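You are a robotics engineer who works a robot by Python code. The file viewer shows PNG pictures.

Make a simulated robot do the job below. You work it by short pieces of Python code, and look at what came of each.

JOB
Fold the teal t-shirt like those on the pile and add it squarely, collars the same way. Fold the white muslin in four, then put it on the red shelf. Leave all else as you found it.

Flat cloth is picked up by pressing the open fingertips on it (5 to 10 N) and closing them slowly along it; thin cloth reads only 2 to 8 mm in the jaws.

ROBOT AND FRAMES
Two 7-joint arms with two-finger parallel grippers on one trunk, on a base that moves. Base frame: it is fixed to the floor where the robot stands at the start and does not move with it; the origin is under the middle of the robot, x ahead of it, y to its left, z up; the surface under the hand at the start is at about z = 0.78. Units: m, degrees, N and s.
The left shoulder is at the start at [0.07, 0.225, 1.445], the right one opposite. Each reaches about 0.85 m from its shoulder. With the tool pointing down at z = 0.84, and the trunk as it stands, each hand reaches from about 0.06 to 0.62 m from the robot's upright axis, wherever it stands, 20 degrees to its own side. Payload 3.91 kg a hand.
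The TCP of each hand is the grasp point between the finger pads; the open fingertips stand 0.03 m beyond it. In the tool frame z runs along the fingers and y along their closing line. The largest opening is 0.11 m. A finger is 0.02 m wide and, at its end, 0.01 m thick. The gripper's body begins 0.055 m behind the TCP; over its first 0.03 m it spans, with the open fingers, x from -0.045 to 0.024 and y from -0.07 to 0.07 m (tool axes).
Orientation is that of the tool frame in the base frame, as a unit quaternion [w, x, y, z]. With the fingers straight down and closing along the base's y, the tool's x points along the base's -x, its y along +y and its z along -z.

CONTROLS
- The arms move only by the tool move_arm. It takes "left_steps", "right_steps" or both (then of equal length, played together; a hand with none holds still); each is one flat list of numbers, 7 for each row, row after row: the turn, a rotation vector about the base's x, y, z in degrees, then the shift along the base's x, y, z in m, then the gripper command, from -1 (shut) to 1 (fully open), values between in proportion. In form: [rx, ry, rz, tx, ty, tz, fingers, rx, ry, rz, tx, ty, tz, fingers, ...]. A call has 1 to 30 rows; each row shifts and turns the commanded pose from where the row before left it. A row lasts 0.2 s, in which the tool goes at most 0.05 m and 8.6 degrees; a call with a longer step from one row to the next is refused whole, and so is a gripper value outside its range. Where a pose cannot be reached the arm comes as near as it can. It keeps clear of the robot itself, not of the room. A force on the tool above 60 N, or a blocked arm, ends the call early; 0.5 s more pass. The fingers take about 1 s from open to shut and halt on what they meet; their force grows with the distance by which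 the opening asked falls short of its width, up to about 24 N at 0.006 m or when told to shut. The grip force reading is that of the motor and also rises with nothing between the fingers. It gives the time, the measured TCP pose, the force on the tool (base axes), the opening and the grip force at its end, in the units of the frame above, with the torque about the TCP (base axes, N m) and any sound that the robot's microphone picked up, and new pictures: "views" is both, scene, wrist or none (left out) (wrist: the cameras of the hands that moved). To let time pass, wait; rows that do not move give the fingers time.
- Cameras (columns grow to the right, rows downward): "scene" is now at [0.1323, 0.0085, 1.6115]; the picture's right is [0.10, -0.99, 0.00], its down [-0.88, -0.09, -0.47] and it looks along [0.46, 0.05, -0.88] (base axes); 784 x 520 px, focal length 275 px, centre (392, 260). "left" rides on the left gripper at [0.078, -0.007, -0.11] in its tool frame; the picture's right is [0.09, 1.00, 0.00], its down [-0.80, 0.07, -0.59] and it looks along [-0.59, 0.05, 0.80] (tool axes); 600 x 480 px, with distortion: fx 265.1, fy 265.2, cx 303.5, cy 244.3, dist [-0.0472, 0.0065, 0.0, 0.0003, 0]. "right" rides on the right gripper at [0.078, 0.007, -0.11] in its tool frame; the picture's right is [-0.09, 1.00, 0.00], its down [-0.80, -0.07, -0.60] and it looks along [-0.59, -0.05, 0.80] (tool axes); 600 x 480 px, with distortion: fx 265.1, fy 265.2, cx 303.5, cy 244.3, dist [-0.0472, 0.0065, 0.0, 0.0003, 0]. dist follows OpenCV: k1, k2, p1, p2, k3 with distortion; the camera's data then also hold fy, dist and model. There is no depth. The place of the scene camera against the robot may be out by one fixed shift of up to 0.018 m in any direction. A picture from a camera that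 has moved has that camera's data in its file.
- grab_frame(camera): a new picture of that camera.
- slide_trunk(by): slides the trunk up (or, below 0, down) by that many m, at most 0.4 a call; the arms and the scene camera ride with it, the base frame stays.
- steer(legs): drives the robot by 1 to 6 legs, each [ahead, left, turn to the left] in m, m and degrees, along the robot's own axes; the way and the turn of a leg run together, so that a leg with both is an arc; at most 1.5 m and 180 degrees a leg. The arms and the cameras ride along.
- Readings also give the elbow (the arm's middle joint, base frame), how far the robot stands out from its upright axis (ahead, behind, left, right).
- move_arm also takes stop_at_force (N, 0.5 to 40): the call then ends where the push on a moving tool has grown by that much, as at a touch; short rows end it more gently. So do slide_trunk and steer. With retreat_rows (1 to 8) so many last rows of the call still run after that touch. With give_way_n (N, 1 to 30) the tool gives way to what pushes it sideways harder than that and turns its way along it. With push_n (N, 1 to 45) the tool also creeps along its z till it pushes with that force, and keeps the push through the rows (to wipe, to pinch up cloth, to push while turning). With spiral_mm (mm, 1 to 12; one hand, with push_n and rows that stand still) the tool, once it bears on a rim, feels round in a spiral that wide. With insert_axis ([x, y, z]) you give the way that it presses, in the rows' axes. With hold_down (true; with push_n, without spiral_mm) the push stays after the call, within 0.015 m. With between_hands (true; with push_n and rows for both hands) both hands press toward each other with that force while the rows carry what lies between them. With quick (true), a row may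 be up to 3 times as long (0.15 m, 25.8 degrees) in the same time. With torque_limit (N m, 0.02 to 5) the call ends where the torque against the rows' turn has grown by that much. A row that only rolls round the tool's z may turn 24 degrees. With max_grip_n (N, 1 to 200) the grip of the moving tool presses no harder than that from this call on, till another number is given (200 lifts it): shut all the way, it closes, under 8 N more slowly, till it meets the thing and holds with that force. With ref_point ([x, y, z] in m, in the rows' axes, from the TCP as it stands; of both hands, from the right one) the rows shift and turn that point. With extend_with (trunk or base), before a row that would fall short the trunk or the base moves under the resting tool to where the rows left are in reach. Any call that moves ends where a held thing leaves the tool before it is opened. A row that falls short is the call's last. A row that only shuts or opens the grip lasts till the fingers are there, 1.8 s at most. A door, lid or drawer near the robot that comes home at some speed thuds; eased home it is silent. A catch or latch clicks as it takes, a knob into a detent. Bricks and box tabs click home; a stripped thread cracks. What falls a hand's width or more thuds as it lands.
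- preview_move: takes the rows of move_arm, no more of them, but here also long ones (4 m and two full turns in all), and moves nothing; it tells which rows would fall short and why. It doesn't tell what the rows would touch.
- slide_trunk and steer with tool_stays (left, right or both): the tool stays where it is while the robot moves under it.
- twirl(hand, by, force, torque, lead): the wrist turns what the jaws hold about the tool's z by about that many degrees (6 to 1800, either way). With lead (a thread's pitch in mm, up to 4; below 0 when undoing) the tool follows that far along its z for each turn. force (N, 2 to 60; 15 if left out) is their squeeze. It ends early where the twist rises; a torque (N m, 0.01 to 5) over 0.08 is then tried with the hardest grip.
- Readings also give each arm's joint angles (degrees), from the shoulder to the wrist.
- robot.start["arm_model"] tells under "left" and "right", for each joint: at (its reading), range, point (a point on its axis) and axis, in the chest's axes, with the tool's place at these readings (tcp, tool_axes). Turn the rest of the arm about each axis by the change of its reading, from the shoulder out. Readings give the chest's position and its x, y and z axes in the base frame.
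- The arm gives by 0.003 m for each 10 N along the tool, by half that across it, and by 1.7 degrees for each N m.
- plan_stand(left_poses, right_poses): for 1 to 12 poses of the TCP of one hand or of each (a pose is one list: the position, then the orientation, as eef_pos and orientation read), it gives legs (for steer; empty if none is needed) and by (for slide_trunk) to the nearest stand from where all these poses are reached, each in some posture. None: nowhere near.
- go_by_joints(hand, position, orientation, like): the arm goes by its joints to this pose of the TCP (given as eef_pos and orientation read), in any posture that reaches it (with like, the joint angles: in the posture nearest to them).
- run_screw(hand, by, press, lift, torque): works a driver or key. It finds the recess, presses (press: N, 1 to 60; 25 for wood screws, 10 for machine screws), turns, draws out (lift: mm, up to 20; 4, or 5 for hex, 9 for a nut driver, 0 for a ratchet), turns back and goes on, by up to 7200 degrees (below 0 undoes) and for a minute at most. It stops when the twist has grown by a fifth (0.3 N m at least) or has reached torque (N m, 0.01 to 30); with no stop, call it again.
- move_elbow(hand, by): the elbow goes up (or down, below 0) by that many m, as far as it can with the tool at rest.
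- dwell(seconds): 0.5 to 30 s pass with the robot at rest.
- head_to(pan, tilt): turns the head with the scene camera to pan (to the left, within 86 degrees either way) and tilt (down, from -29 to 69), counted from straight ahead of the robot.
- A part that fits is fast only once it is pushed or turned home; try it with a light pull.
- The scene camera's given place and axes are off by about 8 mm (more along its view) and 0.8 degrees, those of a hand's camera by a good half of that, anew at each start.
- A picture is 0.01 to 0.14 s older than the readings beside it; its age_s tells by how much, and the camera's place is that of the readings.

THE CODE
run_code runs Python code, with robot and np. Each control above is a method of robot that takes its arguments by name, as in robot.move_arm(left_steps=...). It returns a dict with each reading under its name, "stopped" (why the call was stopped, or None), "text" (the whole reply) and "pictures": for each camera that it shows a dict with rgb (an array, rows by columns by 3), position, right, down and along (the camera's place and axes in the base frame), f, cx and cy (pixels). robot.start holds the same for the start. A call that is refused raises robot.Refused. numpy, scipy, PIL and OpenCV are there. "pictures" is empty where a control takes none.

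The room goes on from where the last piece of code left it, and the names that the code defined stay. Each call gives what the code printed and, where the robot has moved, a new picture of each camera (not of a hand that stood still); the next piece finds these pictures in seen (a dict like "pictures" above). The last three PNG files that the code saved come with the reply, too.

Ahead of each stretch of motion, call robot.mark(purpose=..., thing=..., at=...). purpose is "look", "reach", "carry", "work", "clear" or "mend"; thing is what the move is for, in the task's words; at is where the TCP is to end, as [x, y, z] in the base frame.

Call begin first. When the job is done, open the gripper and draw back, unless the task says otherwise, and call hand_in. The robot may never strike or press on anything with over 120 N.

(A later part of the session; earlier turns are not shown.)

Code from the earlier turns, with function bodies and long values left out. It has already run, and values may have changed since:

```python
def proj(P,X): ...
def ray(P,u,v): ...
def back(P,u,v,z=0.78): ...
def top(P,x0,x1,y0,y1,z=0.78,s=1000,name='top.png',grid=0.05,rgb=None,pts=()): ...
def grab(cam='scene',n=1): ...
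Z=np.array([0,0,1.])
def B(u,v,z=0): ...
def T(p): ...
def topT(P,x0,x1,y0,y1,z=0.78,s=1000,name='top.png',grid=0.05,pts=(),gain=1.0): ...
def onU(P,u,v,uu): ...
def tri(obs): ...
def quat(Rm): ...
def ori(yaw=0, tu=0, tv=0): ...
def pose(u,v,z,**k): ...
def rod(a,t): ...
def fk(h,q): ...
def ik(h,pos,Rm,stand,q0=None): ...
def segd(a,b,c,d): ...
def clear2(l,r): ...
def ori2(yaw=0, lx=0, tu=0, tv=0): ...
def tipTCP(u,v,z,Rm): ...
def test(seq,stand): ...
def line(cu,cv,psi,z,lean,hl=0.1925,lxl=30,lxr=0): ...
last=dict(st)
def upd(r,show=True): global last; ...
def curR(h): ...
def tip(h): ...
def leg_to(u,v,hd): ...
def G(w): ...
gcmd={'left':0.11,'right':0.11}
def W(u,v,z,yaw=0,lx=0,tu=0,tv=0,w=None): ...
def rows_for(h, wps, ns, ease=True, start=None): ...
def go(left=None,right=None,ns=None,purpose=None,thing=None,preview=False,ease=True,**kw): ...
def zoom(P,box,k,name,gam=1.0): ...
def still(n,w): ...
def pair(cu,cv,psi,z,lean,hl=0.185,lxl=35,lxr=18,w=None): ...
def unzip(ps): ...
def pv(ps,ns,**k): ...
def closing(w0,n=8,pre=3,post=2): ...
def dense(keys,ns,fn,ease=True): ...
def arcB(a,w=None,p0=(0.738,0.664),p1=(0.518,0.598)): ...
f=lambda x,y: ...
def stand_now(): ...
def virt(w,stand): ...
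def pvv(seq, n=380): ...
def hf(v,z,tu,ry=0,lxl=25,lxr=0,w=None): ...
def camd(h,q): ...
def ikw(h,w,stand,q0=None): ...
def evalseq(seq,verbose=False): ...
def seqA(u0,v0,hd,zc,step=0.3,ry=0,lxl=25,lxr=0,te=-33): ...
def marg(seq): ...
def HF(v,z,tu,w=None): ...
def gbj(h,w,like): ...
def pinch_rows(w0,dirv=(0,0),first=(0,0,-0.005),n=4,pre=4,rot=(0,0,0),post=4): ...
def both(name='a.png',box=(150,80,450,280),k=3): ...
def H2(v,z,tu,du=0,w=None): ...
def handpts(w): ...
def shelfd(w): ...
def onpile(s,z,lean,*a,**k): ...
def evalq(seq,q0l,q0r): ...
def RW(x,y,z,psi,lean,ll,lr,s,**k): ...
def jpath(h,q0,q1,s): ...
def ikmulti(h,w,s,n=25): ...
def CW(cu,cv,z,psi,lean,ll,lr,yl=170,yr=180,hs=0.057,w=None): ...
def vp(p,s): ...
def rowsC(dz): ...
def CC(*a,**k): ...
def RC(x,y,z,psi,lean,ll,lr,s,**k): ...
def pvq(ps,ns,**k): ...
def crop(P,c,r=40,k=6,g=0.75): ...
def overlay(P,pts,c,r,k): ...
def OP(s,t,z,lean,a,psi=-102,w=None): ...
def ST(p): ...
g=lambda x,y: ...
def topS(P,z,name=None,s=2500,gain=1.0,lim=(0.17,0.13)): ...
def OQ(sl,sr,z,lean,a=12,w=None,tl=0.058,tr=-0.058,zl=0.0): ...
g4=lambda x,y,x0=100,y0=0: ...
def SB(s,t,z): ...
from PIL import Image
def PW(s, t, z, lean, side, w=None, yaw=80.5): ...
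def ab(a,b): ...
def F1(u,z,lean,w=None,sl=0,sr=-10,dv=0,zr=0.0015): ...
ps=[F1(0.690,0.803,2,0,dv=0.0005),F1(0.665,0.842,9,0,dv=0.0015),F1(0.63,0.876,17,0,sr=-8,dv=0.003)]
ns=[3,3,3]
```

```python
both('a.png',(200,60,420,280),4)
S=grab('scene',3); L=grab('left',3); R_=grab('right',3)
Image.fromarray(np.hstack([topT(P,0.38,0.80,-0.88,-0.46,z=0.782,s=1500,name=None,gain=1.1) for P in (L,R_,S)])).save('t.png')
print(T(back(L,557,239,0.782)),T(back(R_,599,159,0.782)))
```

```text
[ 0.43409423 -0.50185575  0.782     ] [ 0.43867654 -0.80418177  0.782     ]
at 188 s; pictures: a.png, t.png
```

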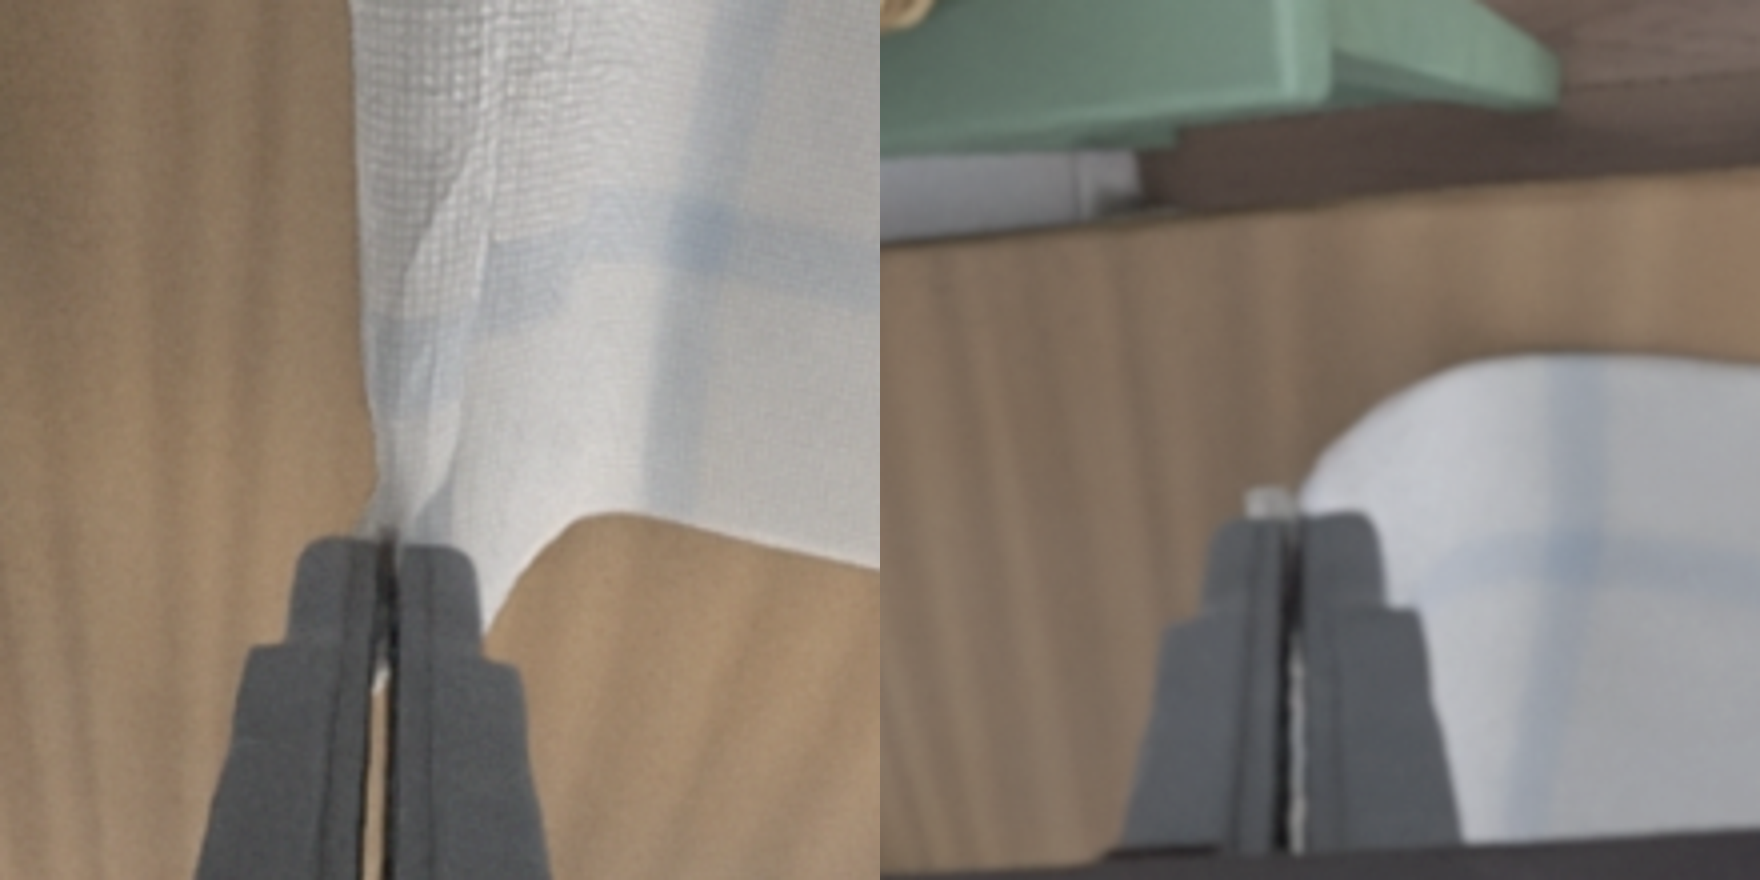

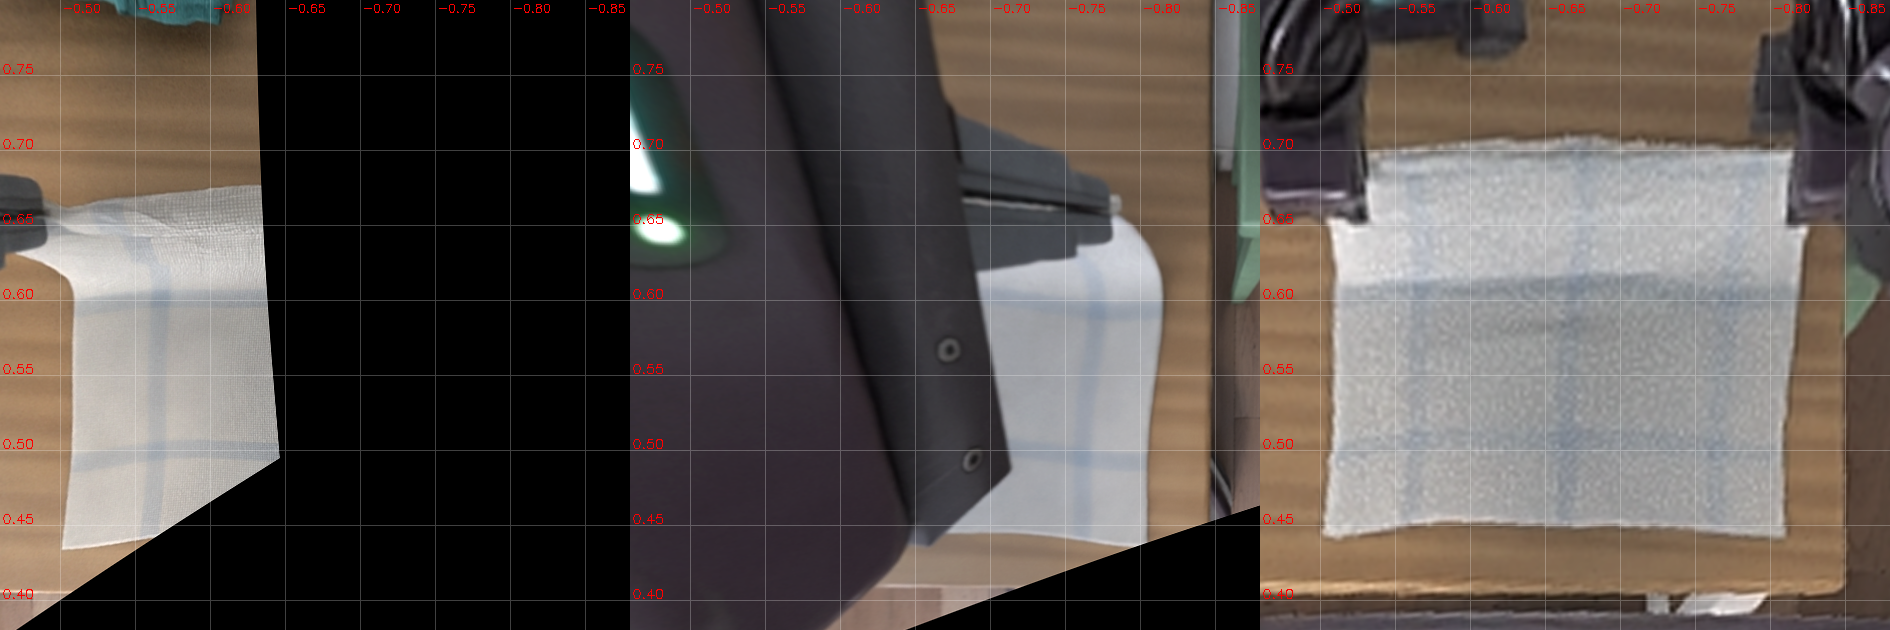

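```python
st=stand_now()
robot.mark(purpose='work',thing='white muslin',at=[float(x) for x in B(0.52,-0.79,0.90)])
upd(robot.steer(legs=[leg_to(st[0]-0.095,st[1]+0.003,0)]))
ps=[F1(0.500,0.842,29,0,sr=-6,dv=0.007),F1(0.472,0.799,42,0,sr=-4,dv=0.008)]
ns=[4,5]
evalq([(*p,stand_now()) for p in ps],last['left_joint angles'],last['right_joint angles'])
if pv(ps+[F1(0.425,0.80,42,0.014,sr=-4,dv=0.008)],ns+[4]):
    l,r_=unzip(ps); go(l,r_,ns,'work','white muslin')
    both('a.png',(200,60,420,280),4)
    S=grab('scene',3); L=grab('left',3); R_=grab('right',3)
    Image.fromarray(np.hstack([topT(P,0.36,0.70,-0.88,-0.46,z=0.782,s=1500,name=None,gain=1.1) for P in (L,R_,S)])).save('t.png')
```

```text
t 189.9 stopped None
left tip(T) [ 0.531  -0.5218  0.8724] F [2.4, -2.8, 0.2] w 0.002 ff 5.1 q [6.4, 4.5, -18.8, 99.5, -23.3, -88.0, 132.7]
right tip(T) [ 0.531  -0.7917  0.8738] F [-1.2, 2.6, -0.6] w 0.002 ff 23.9 q [5.6, 12.9, -23.3, 102.5, 6.4, -90.4, -71.0]
stand [ 0.022 -0.621] 0.2 chest z 1.316
l e0.000 [  2  22 -38 105   3 -71 131] cam0.176 r e0.000 [ -2  28 -32 108   3 -72 -52] cam0.124 clr 0.246 shelf 0.336
l e0.000 [ -6  23 -48 101  34 -47 111] cam0.175 r e0.000 [-14  26 -37 105  30 -46 -71] cam0.157 clr 0.254 shelf 0.402
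every row is in reach
left rows 9 max step 0.015 m 3.6 deg
right rows 9 max step 0.015 m 3.7 deg
t 192.3 stopped None
left tip(T) [ 0.4715 -0.5223  0.7988] F [3.2, -0.6, 2.6] w 0.002 ff 4.6 q [18.7, 38.2, -79.8, 102.9, 32.5, -57.3, 143.2]
right tip(T) [ 0.4701 -0.791   0.8007] F [-0.6, 1.4, -0.6] w 0.002 ff 23.7 q [-7.9, 34.5, -47.2, 106.4, 32.5, -49.2, -60.4]
stand [ 0.022 -0.621] 0.2 chest z 1.3153
at 192 s; pictures: scene, right, left, a.png, t.png
```

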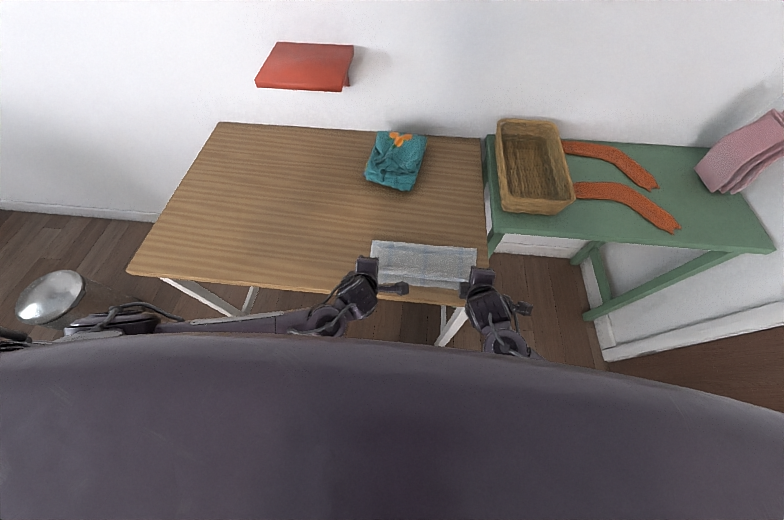

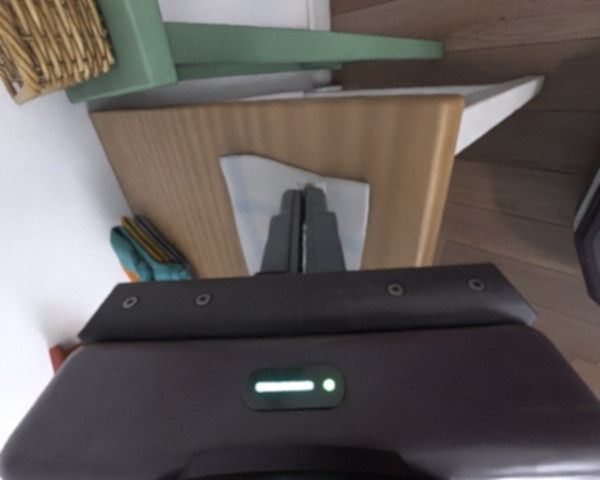

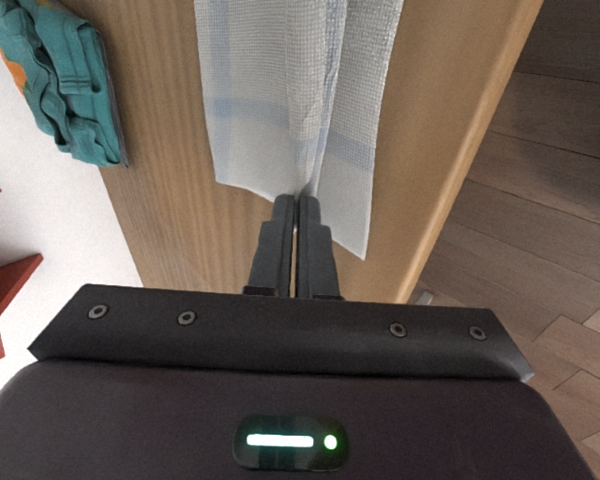

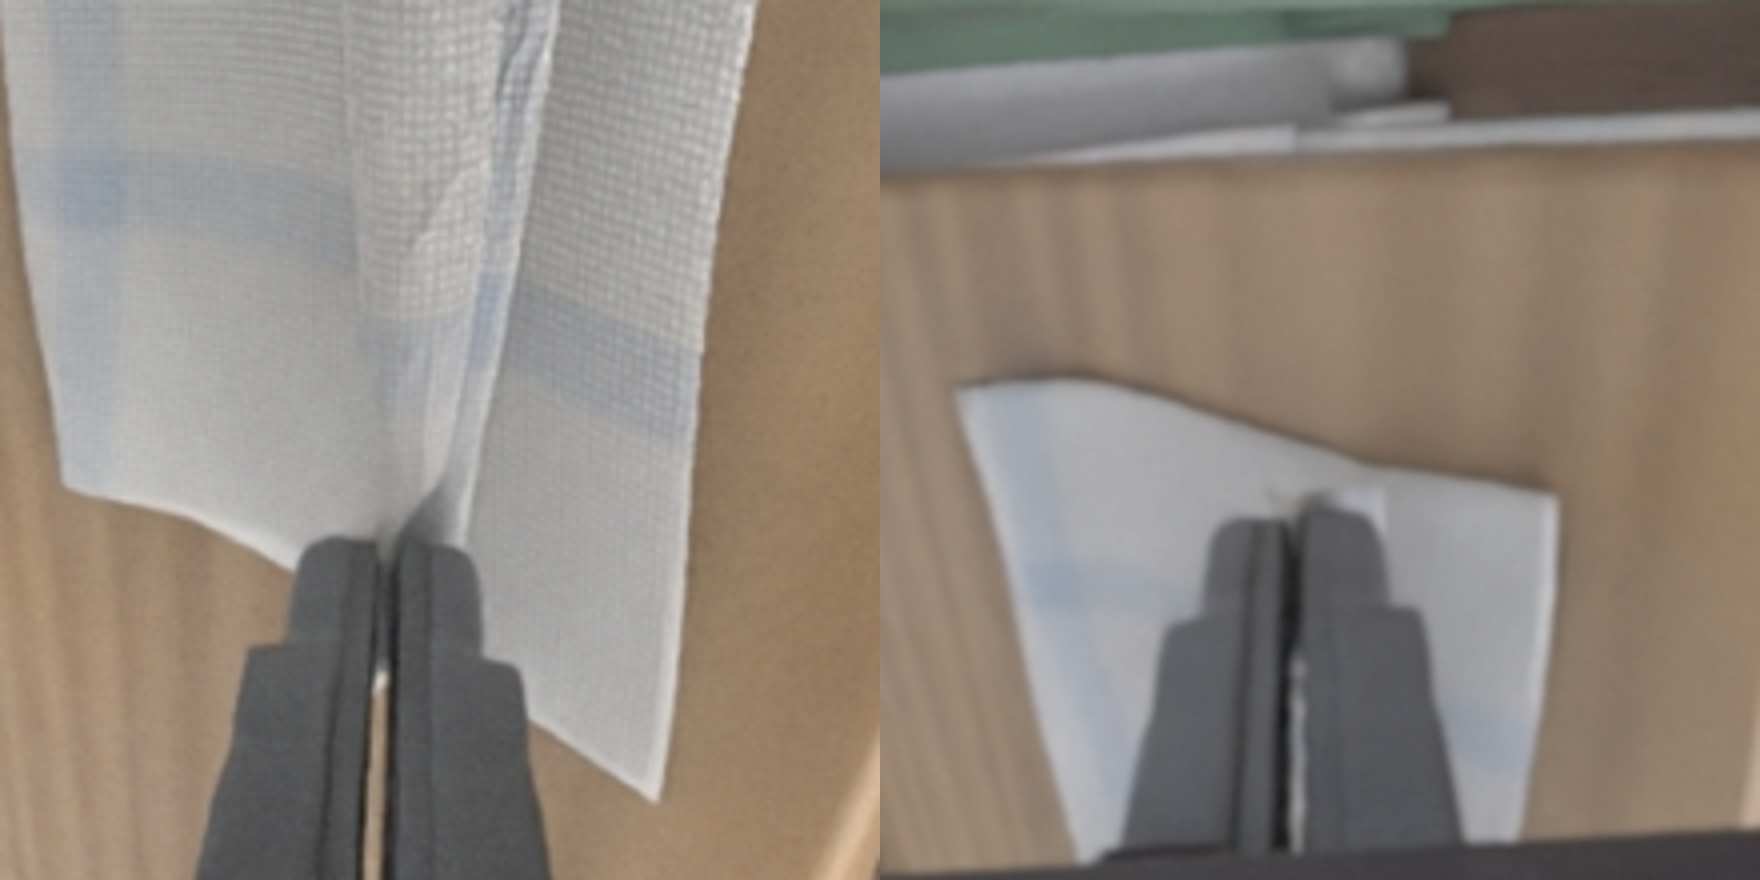

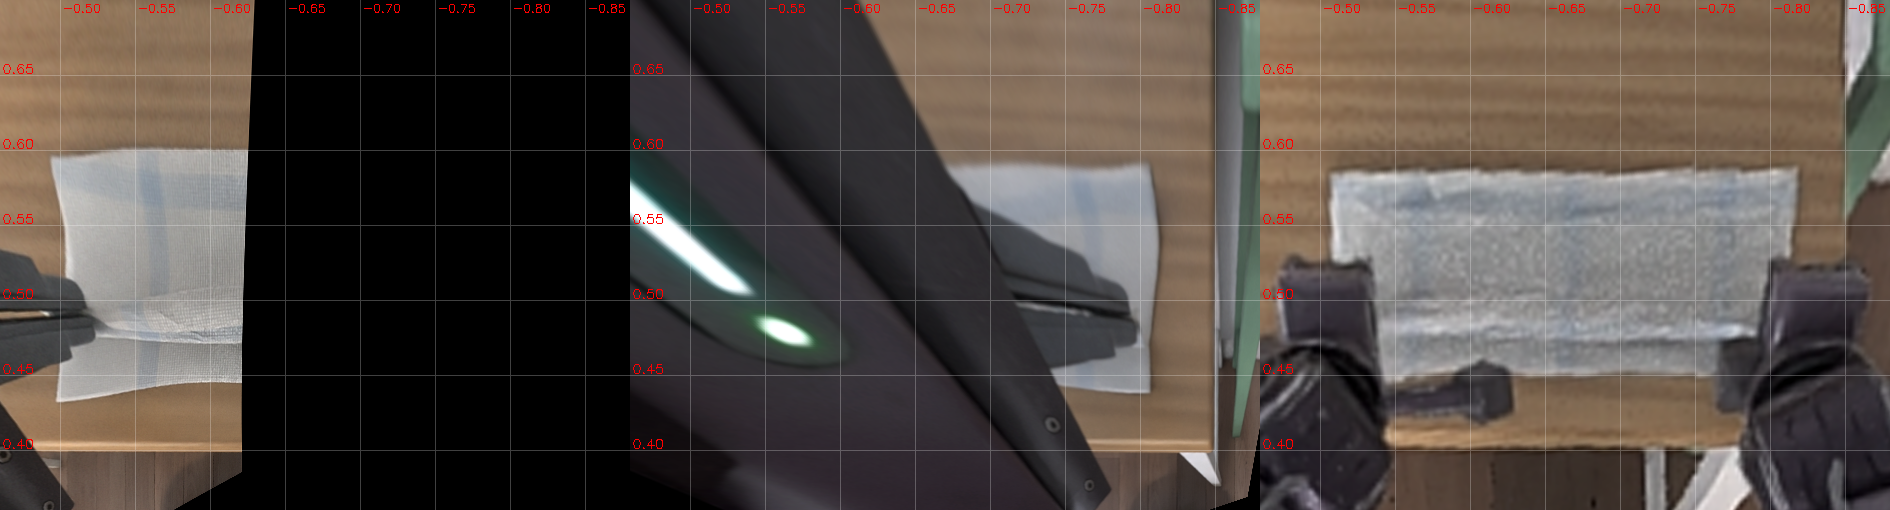

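```python
def FF(uf,zf,lean,w,sp=0.0025,sr=0):
    # far finger's inner tip corner at (uf,zf)
    c,s=np.cos(np.radians(lean)),np.sin(np.radians(lean)); u=uf-w/2*c; z=zf-w/2*s
    return W(u,-0.522+sp,z,90,0,0,-lean,w),W(u-0.001,-0.791-sp,z+abs(sr)*0.00017,90,sr,0,-lean,w)
ps=[FF(0.472,0.800,38,0.0,sr=-3),FF(0.478,0.799,22,0.02,sr=-1),FF(0.484,0.791,6,0.028),FF(0.478,0.786,-2,0.028),FF(0.432,0.7855,-3,0.028),FF(0.420,0.80,-2,0.03),FF(0.425,0.85,5,0.034)]
ns=[2,3,3,2,5,2,3]
evalq([(*p,stand_now()) for p in ps],last['left_joint angles'],last['right_joint angles'])
if pv(ps,ns):
    l,r_=unzip(ps); go(l,r_,ns,'clear','white muslin')
    S=grab('scene',3); L=grab('left',3); R_=grab('right',3)
    Image.fromarray(np.hstack([topT(P,0.36,0.70,-0.88,-0.46,z=0.782,s=1500,name=None,gain=1.1) for P in (L,R_,S)])).save('t.png')
```

```text
l e0.000 [  2  30 -55 103  27 -56 126] cam0.180 r e0.000 [-15  23 -31 106  23 -50 -72] cam0.154 clr 0.263 shelf 0.391
l e0.000 [ -3  18 -34 101   1 -71 127] cam0.174 r e0.000 [-12  15 -18 105  -2 -69 -65] cam0.136 clr 0.270 shelf 0.357
l e0.000 [  1   2 -21  92  -1 -86 112] cam0.157 r e0.000 [ -4   2  -9  96  -1 -86 -80] cam0.133 clr 0.274 shelf 0.321
l e0.000 [  4  -2 -17  87   0 -93 107] cam0.150 r e0.000 [  1   0  -8  91   0 -94 -83] cam0.130 clr 0.274 shelf 0.311
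l e0.000 [ -3   0 -19  95   0 -95 109] cam0.150 r e0.000 [ -7   1  -9  99   1 -95 -82] cam0.129 clr 0.274 shelf 0.353
l e0.000 [ -6   2 -21 100   1 -96 110] cam0.149 r e0.000 [-10   2  -9 104   2 -96 -82] cam0.128 clr 0.274 shelf 0.363
l e0.000 [ -8   6 -24 111   1 -97 113] cam0.151 r e0.000 [-14   4 -11 115   2 -96 -81] cam0.126 clr 0.274 shelf 0.370
every row is in reach
left rows 20 max step 0.017 m 5.7 deg
right rows 20 max step 0.017 m 5.8 deg
t 196.9 stopped None
left tip(T) [ 0.4086 -0.5197  0.8494] F [0.2, 0.1, -1.8] w 0.035 ff 0.0 q [-9.9, -0.7, -13.7, 111.1, -32.9, -97.9, 135.6]
right tip(T) [ 0.4077 -0.794   0.8483] F [-1.8, 0.8, -1.0] w 0.035 ff 0.0 q [-14.5, -2.8, -1.0, 115.2, -29.5, -96.1, -60.8]
stand [ 0.022 -0.621] 0.2 chest z 1.3159
at 197 s; pictures: scene, right, left, t.png
```

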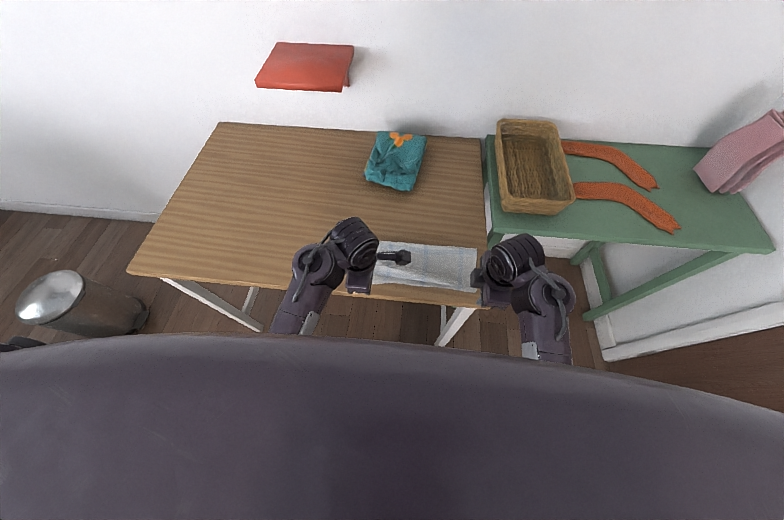

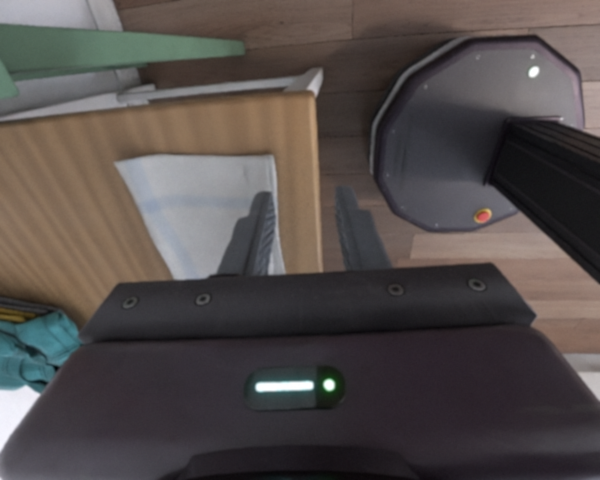

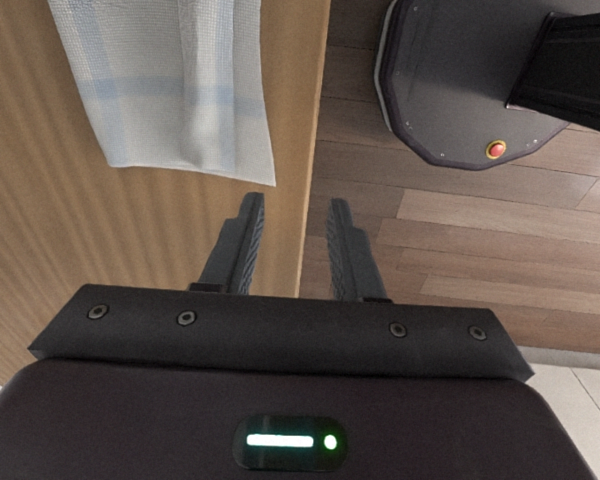

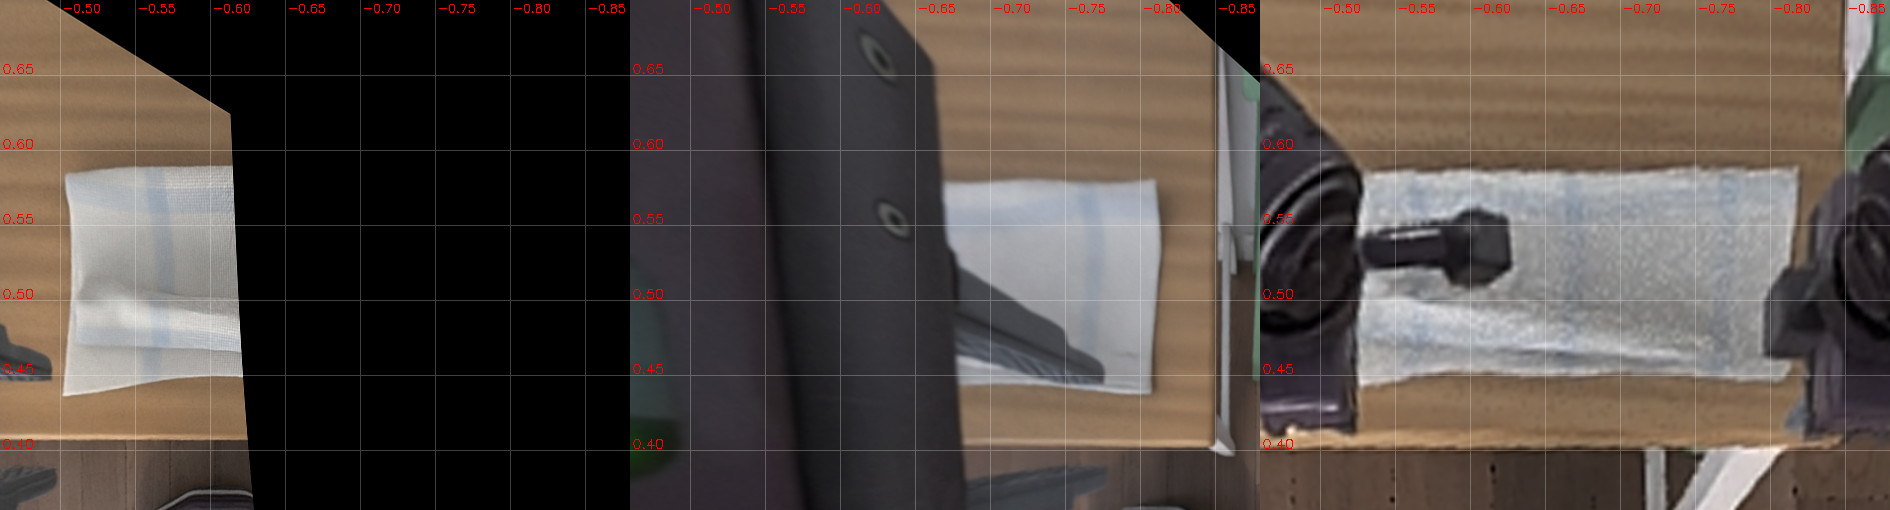

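```python
def enh(P,box,k,name):
    a=P['rgb'][box[1]:box[3],box[0]:box[2]].astype(float); g=a.mean(2); lo,hi=np.percentile(g[g>np.percentile(g,45)],[2,99.8]); lo-=25
    Image.fromarray(np.clip((a-lo)/(hi-lo)*255,0,255).astype(np.uint8)).resize((int((box[2]-box[0])*k),int((box[3]-box[1])*k)),Image.BICUBIC).save(name)
L=grab('left',6); R_=grab('right',6); S=grab('scene',6)
enh(L,(40,0,300,200),5,'a.png'); enh(R_,(105,140,305,290),6,'b.png'); enh(S,(360,230,490,305),10,'c.png')
```

```text
at 197 s; pictures: a.png, b.png, c.png
```

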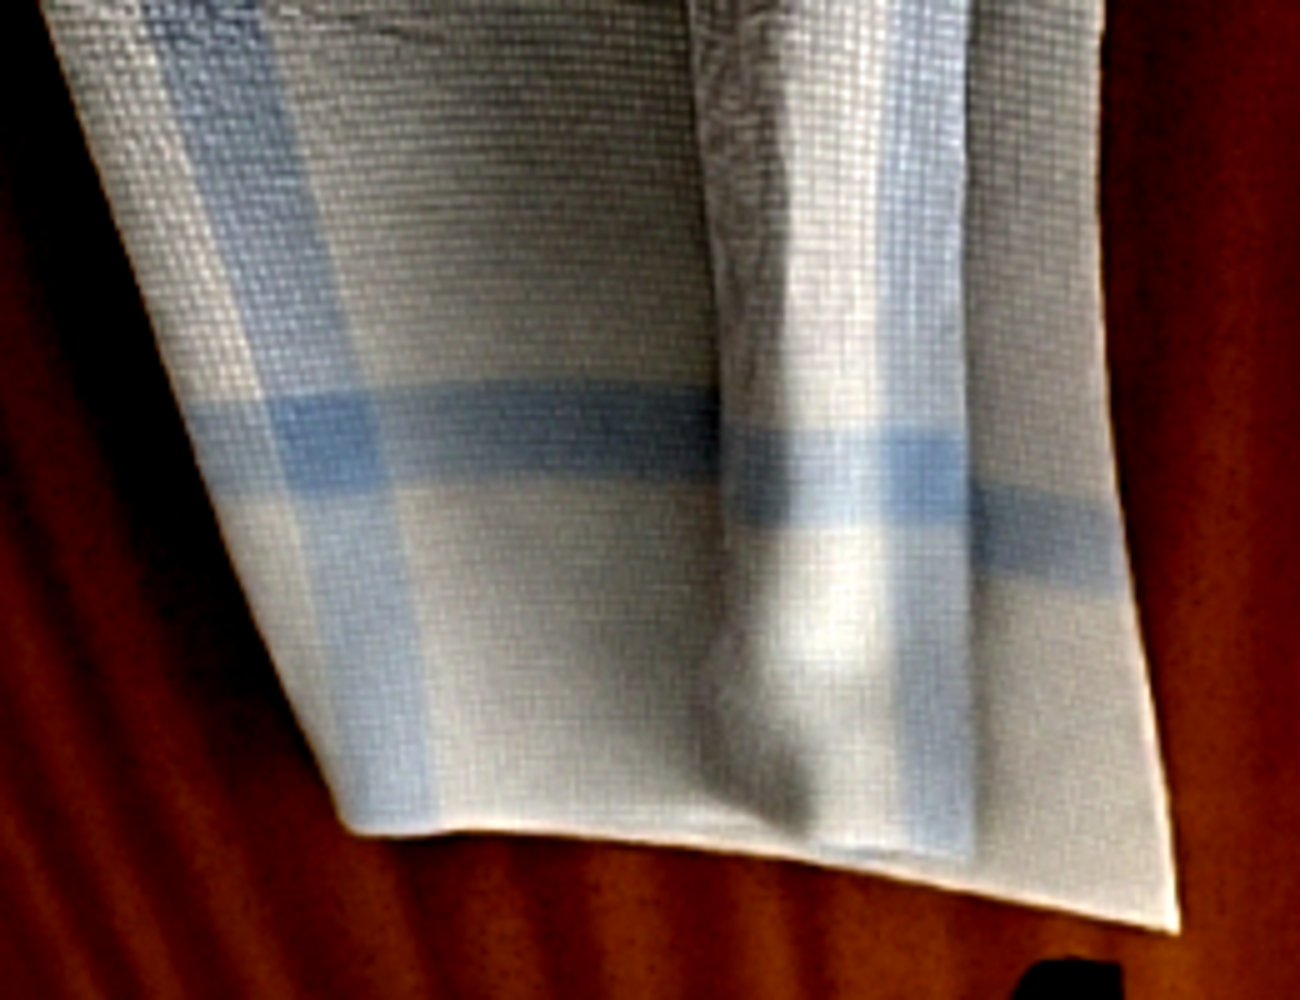

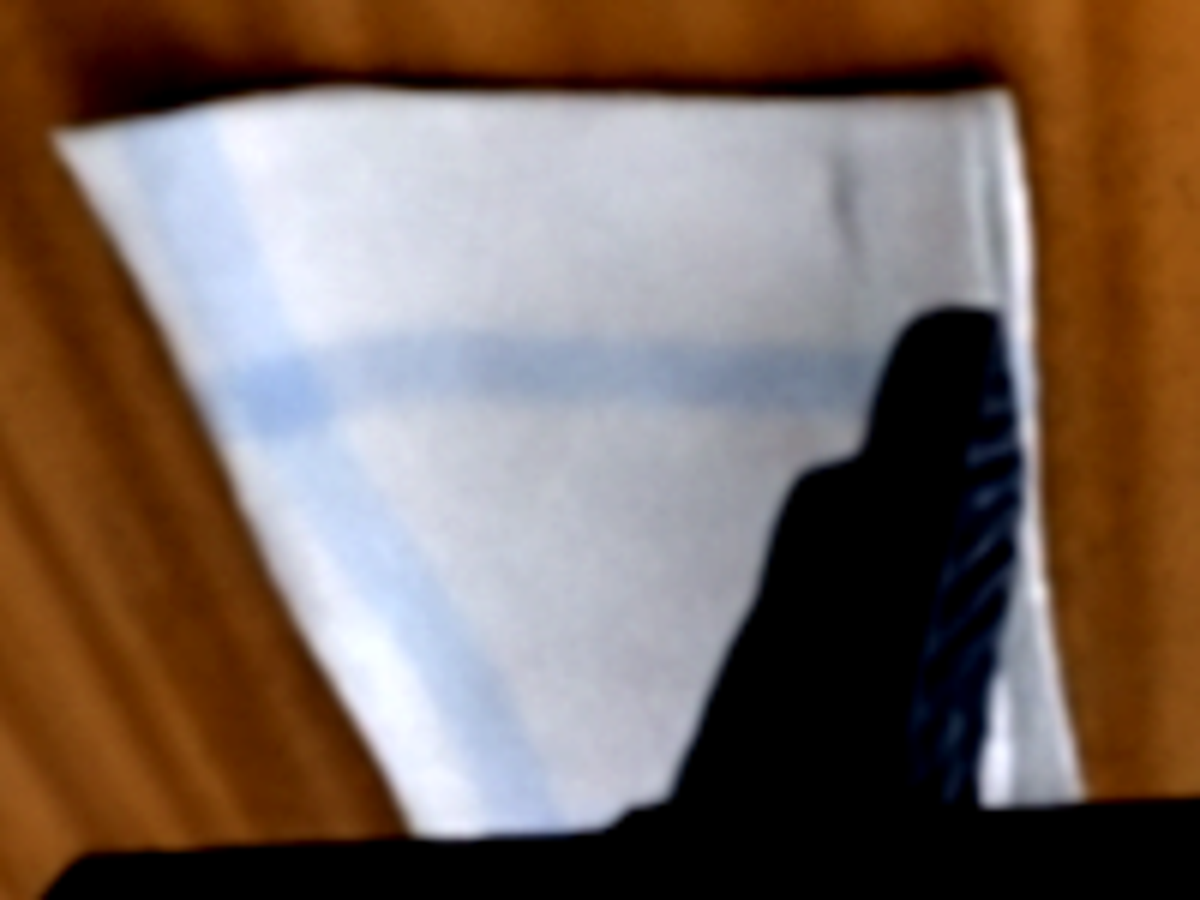

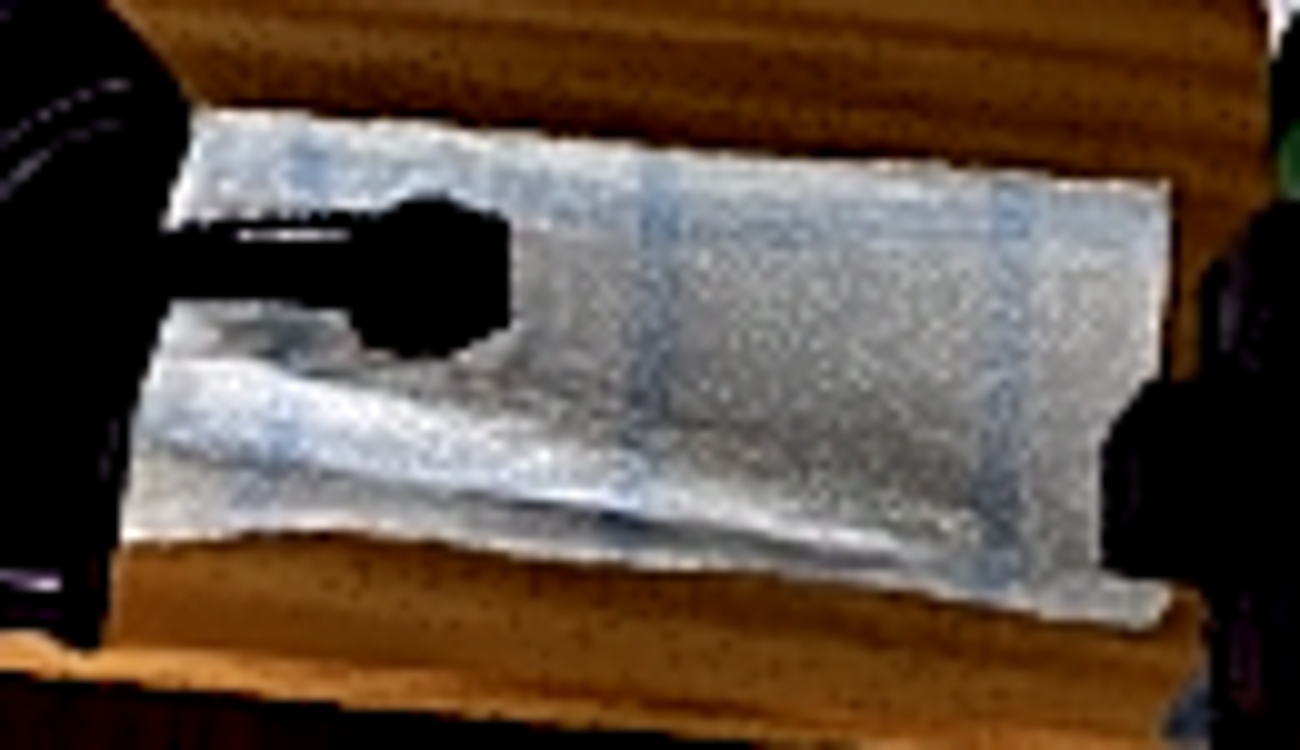

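```python
for n,x,y in [('tail edge',690,10),('tail edge',720,400),('tail edge',715,640),('tail corner',700,780),('apex',970,640),('low corner',1178,932),('mid stripe',370,700),('fold corner',345,828)]:
    print('L',n,T(back(L,40+x/5,y/5,0.785)).round(3))
for n,x,y in [('tail edge',838,150),('tail edge',860,290),('apex',970,150),('low corner',1008,92),('mid stripe',215,230),('fold corner',55,132)]:
    print('R',n,T(back(R_,105+x/6,140+y/6,0.785)).round(3))
def FL_(uf,v,z,lean,w):
    c,s=np.cos(np.radians(lean)),np.sin(np.radians(lean)); return W(uf-w/2*c,v,z-w/2*s,90,0,0,-lean,w)
ps=[(FL_(0.50,-0.537,0.835,-2,0.016),FL_(0.47,-0.777,0.83,-2,0.016)),(FL_(0.518,-0.54,0.80,-3.5,0.013),FL_(0.484,-0.774,0.80,-3.5,0.013)),(FL_(0.519,-0.54,0.790,-3.5,0.013),FL_(0.485,-0.774,0.790,-3.5,0.013))]
pv(ps,[4,3,2])
```

```text
L tail edge [ 0.499 -0.617  0.785]
L tail edge [ 0.502 -0.575  0.785]
L tail edge [ 0.508 -0.542  0.785]
L tail corner [ 0.515 -0.52   0.785]
L apex [ 0.468 -0.546  0.785]
L low corner [ 0.436 -0.503  0.785]
L mid stripe [ 0.569 -0.528  0.785]
L fold corner [ 0.582 -0.505  0.785]
R tail edge [ 0.462 -0.801  0.785]
R tail edge [ 0.463 -0.78   0.785]
R apex [ 0.443 -0.8    0.785]
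R low corner [ 0.437 -0.807  0.785]
R mid stripe [ 0.559 -0.795  0.785]
R fold corner [ 0.577 -0.811  0.785]
every row is in reach
at 197 s; pictures: scene
```

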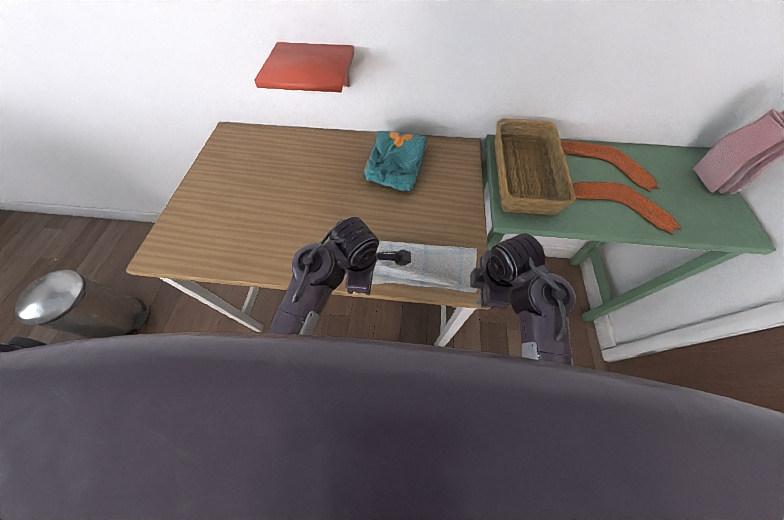

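```python
ps=[(FL_(0.50,-0.537,0.832,-2,0.016),FL_(0.468,-0.777,0.828,-2,0.016)),(FL_(0.524,-0.54,0.7925,-3.5,0.013),FL_(0.482,-0.776,0.7925,-3.5,0.013))]
l,r_=unzip(ps); go(l,r_,[4,4],'mend','white muslin')
L=grab('left',5); R_=grab('right',5)
enh(L,(150,40,450,290),4,'a.png'); enh(R_,(150,100,450,290),4,'b.png')
```

```text
left rows 8 max step 0.028 m 2.1 deg
right rows 8 max step 0.019 m 2.2 deg
t 199.1 stopped None
left tip(T) [ 0.5173 -0.5401  0.7918] F [0.3, 0.6, 1.3] w 0.013 ff 0.1 q [15.2, -5.4, -12.2, 73.8, -25.7, -93.0, 128.9]
right tip(T) [ 0.4757 -0.7757  0.7929] F [-0.1, 0.0, -1.4] w 0.013 ff 0.0 q [4.0, -3.2, -2.7, 88.1, -26.2, -96.0, -60.7]
stand [ 0.022 -0.621] 0.2 chest z 1.3159
at 199 s; pictures: scene, right, left, a.png, b.png
```

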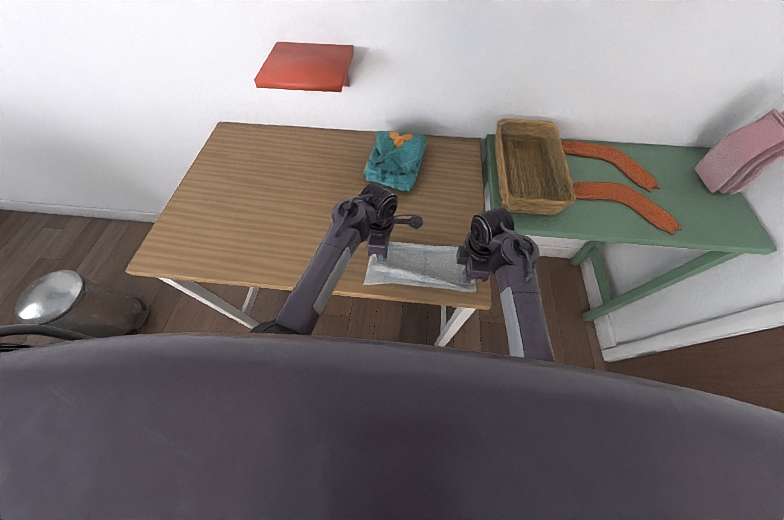

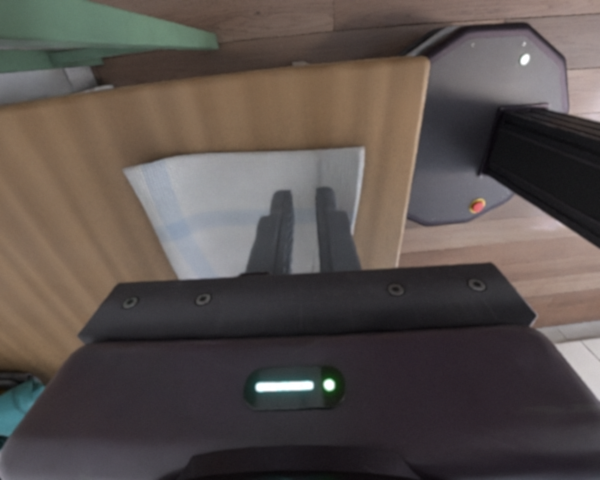

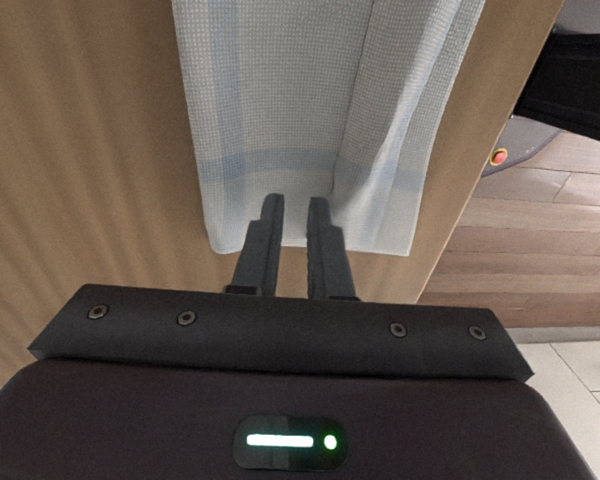

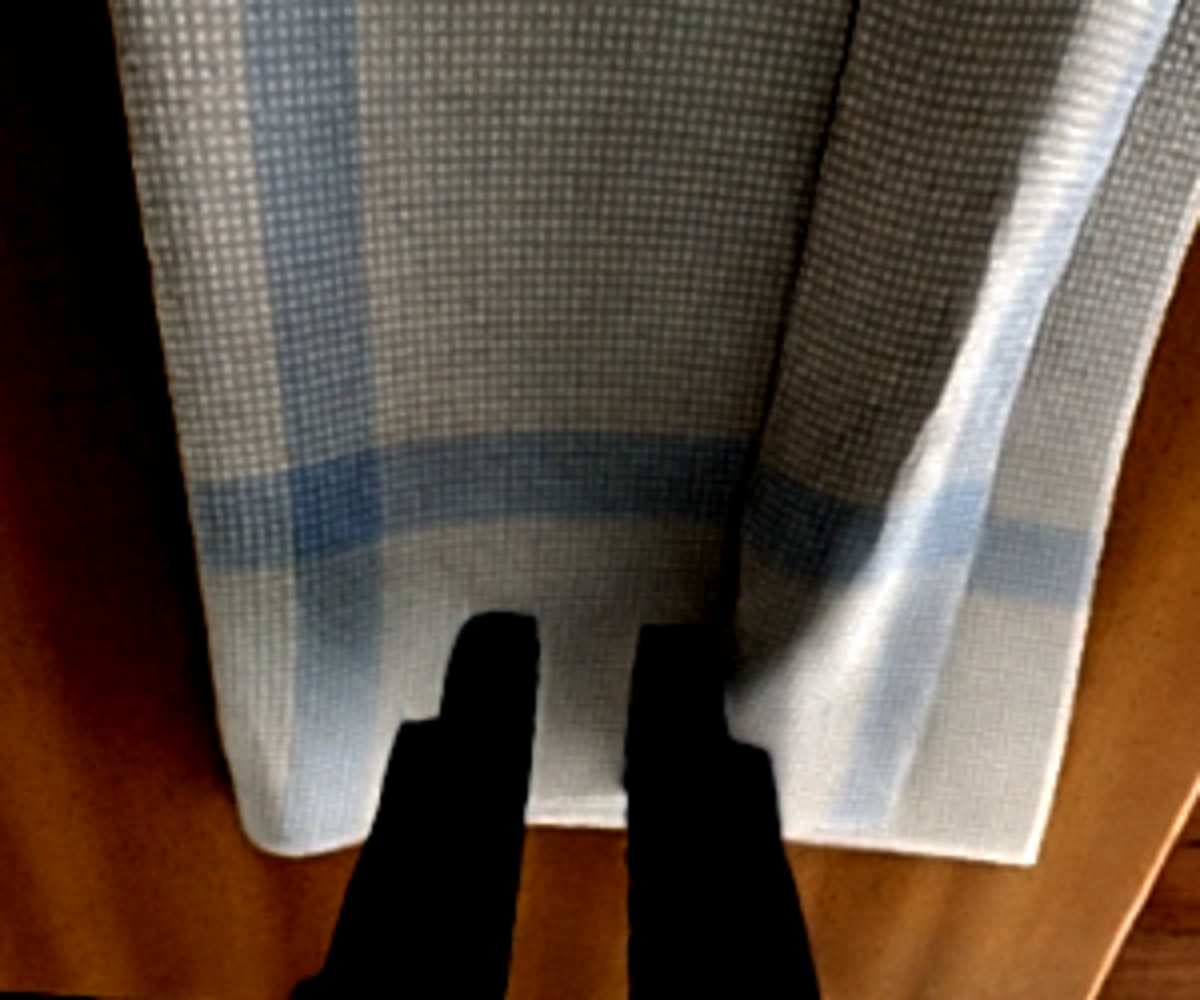

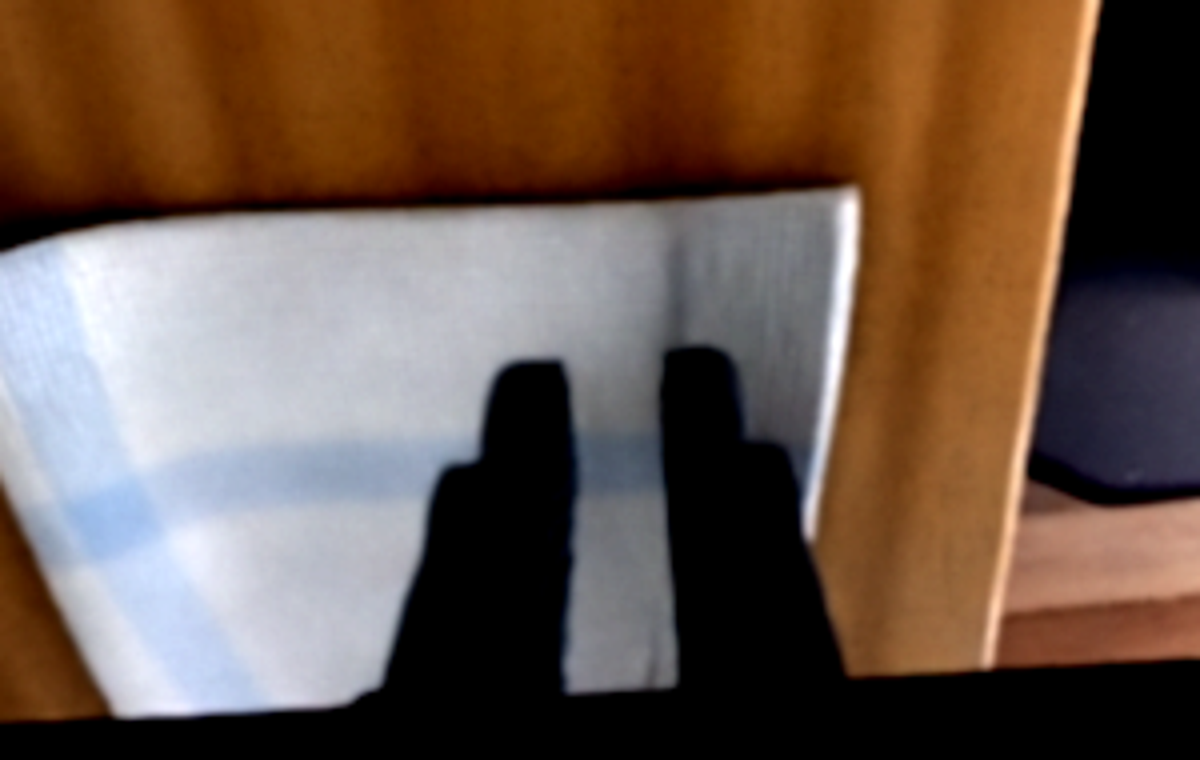

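```python
def spread(h,uf,v,z,ws,pre=3,rise=0.0016):
    cmd=[ws[0]]*(pre-1)+list(ws)+[ws[-1]]; eff=[ws[0]]*pre+list(ws)
    wps=[]
    for wc,we in zip(cmd,eff):
        w=FL_(uf,v,z,-np.degrees(rise/(we+0.01))-3*we,we); w['w']=wc; wps.append(w)
    return wps
wl=spread('left',0.520,-0.54,0.786,np.linspace(0.013,0.053,6)); wr=spread('right',0.482,-0.776,0.786,np.linspace(0.013,0.040,6))
go(wl,wr,[1]*len(wl),'mend','white muslin',ease=False,push_n=5,insert_axis=[0,0,-1])
L=grab('left',5); R_=grab('right',5)
enh(L,(150,40,450,290),4,'a.png'); enh(R_,(150,100,450,290),4,'b.png')
```

```text
left rows 9 max step 0.006 m 1.0 deg
right rows 9 max step 0.006 m 0.7 deg
t 201.8 stopped None
left tip(T) [ 0.4951 -0.5395  0.7822] F [3.1, 0.4, 5.3] w 0.053 ff 0.5 q [9.9, -3.5, -14.3, 79.2, -25.2, -90.7, 130.0]
right tip(T) [ 0.4637 -0.7754  0.7824] F [2.5, 0.5, 5.3] w 0.04 ff 0.9 q [1.1, -1.1, -4.9, 89.8, -26.0, -92.9, -58.8]
stand [ 0.022 -0.621] 0.2 chest z 1.316
at 202 s; pictures: scene, right, left, a.png, b.png
```

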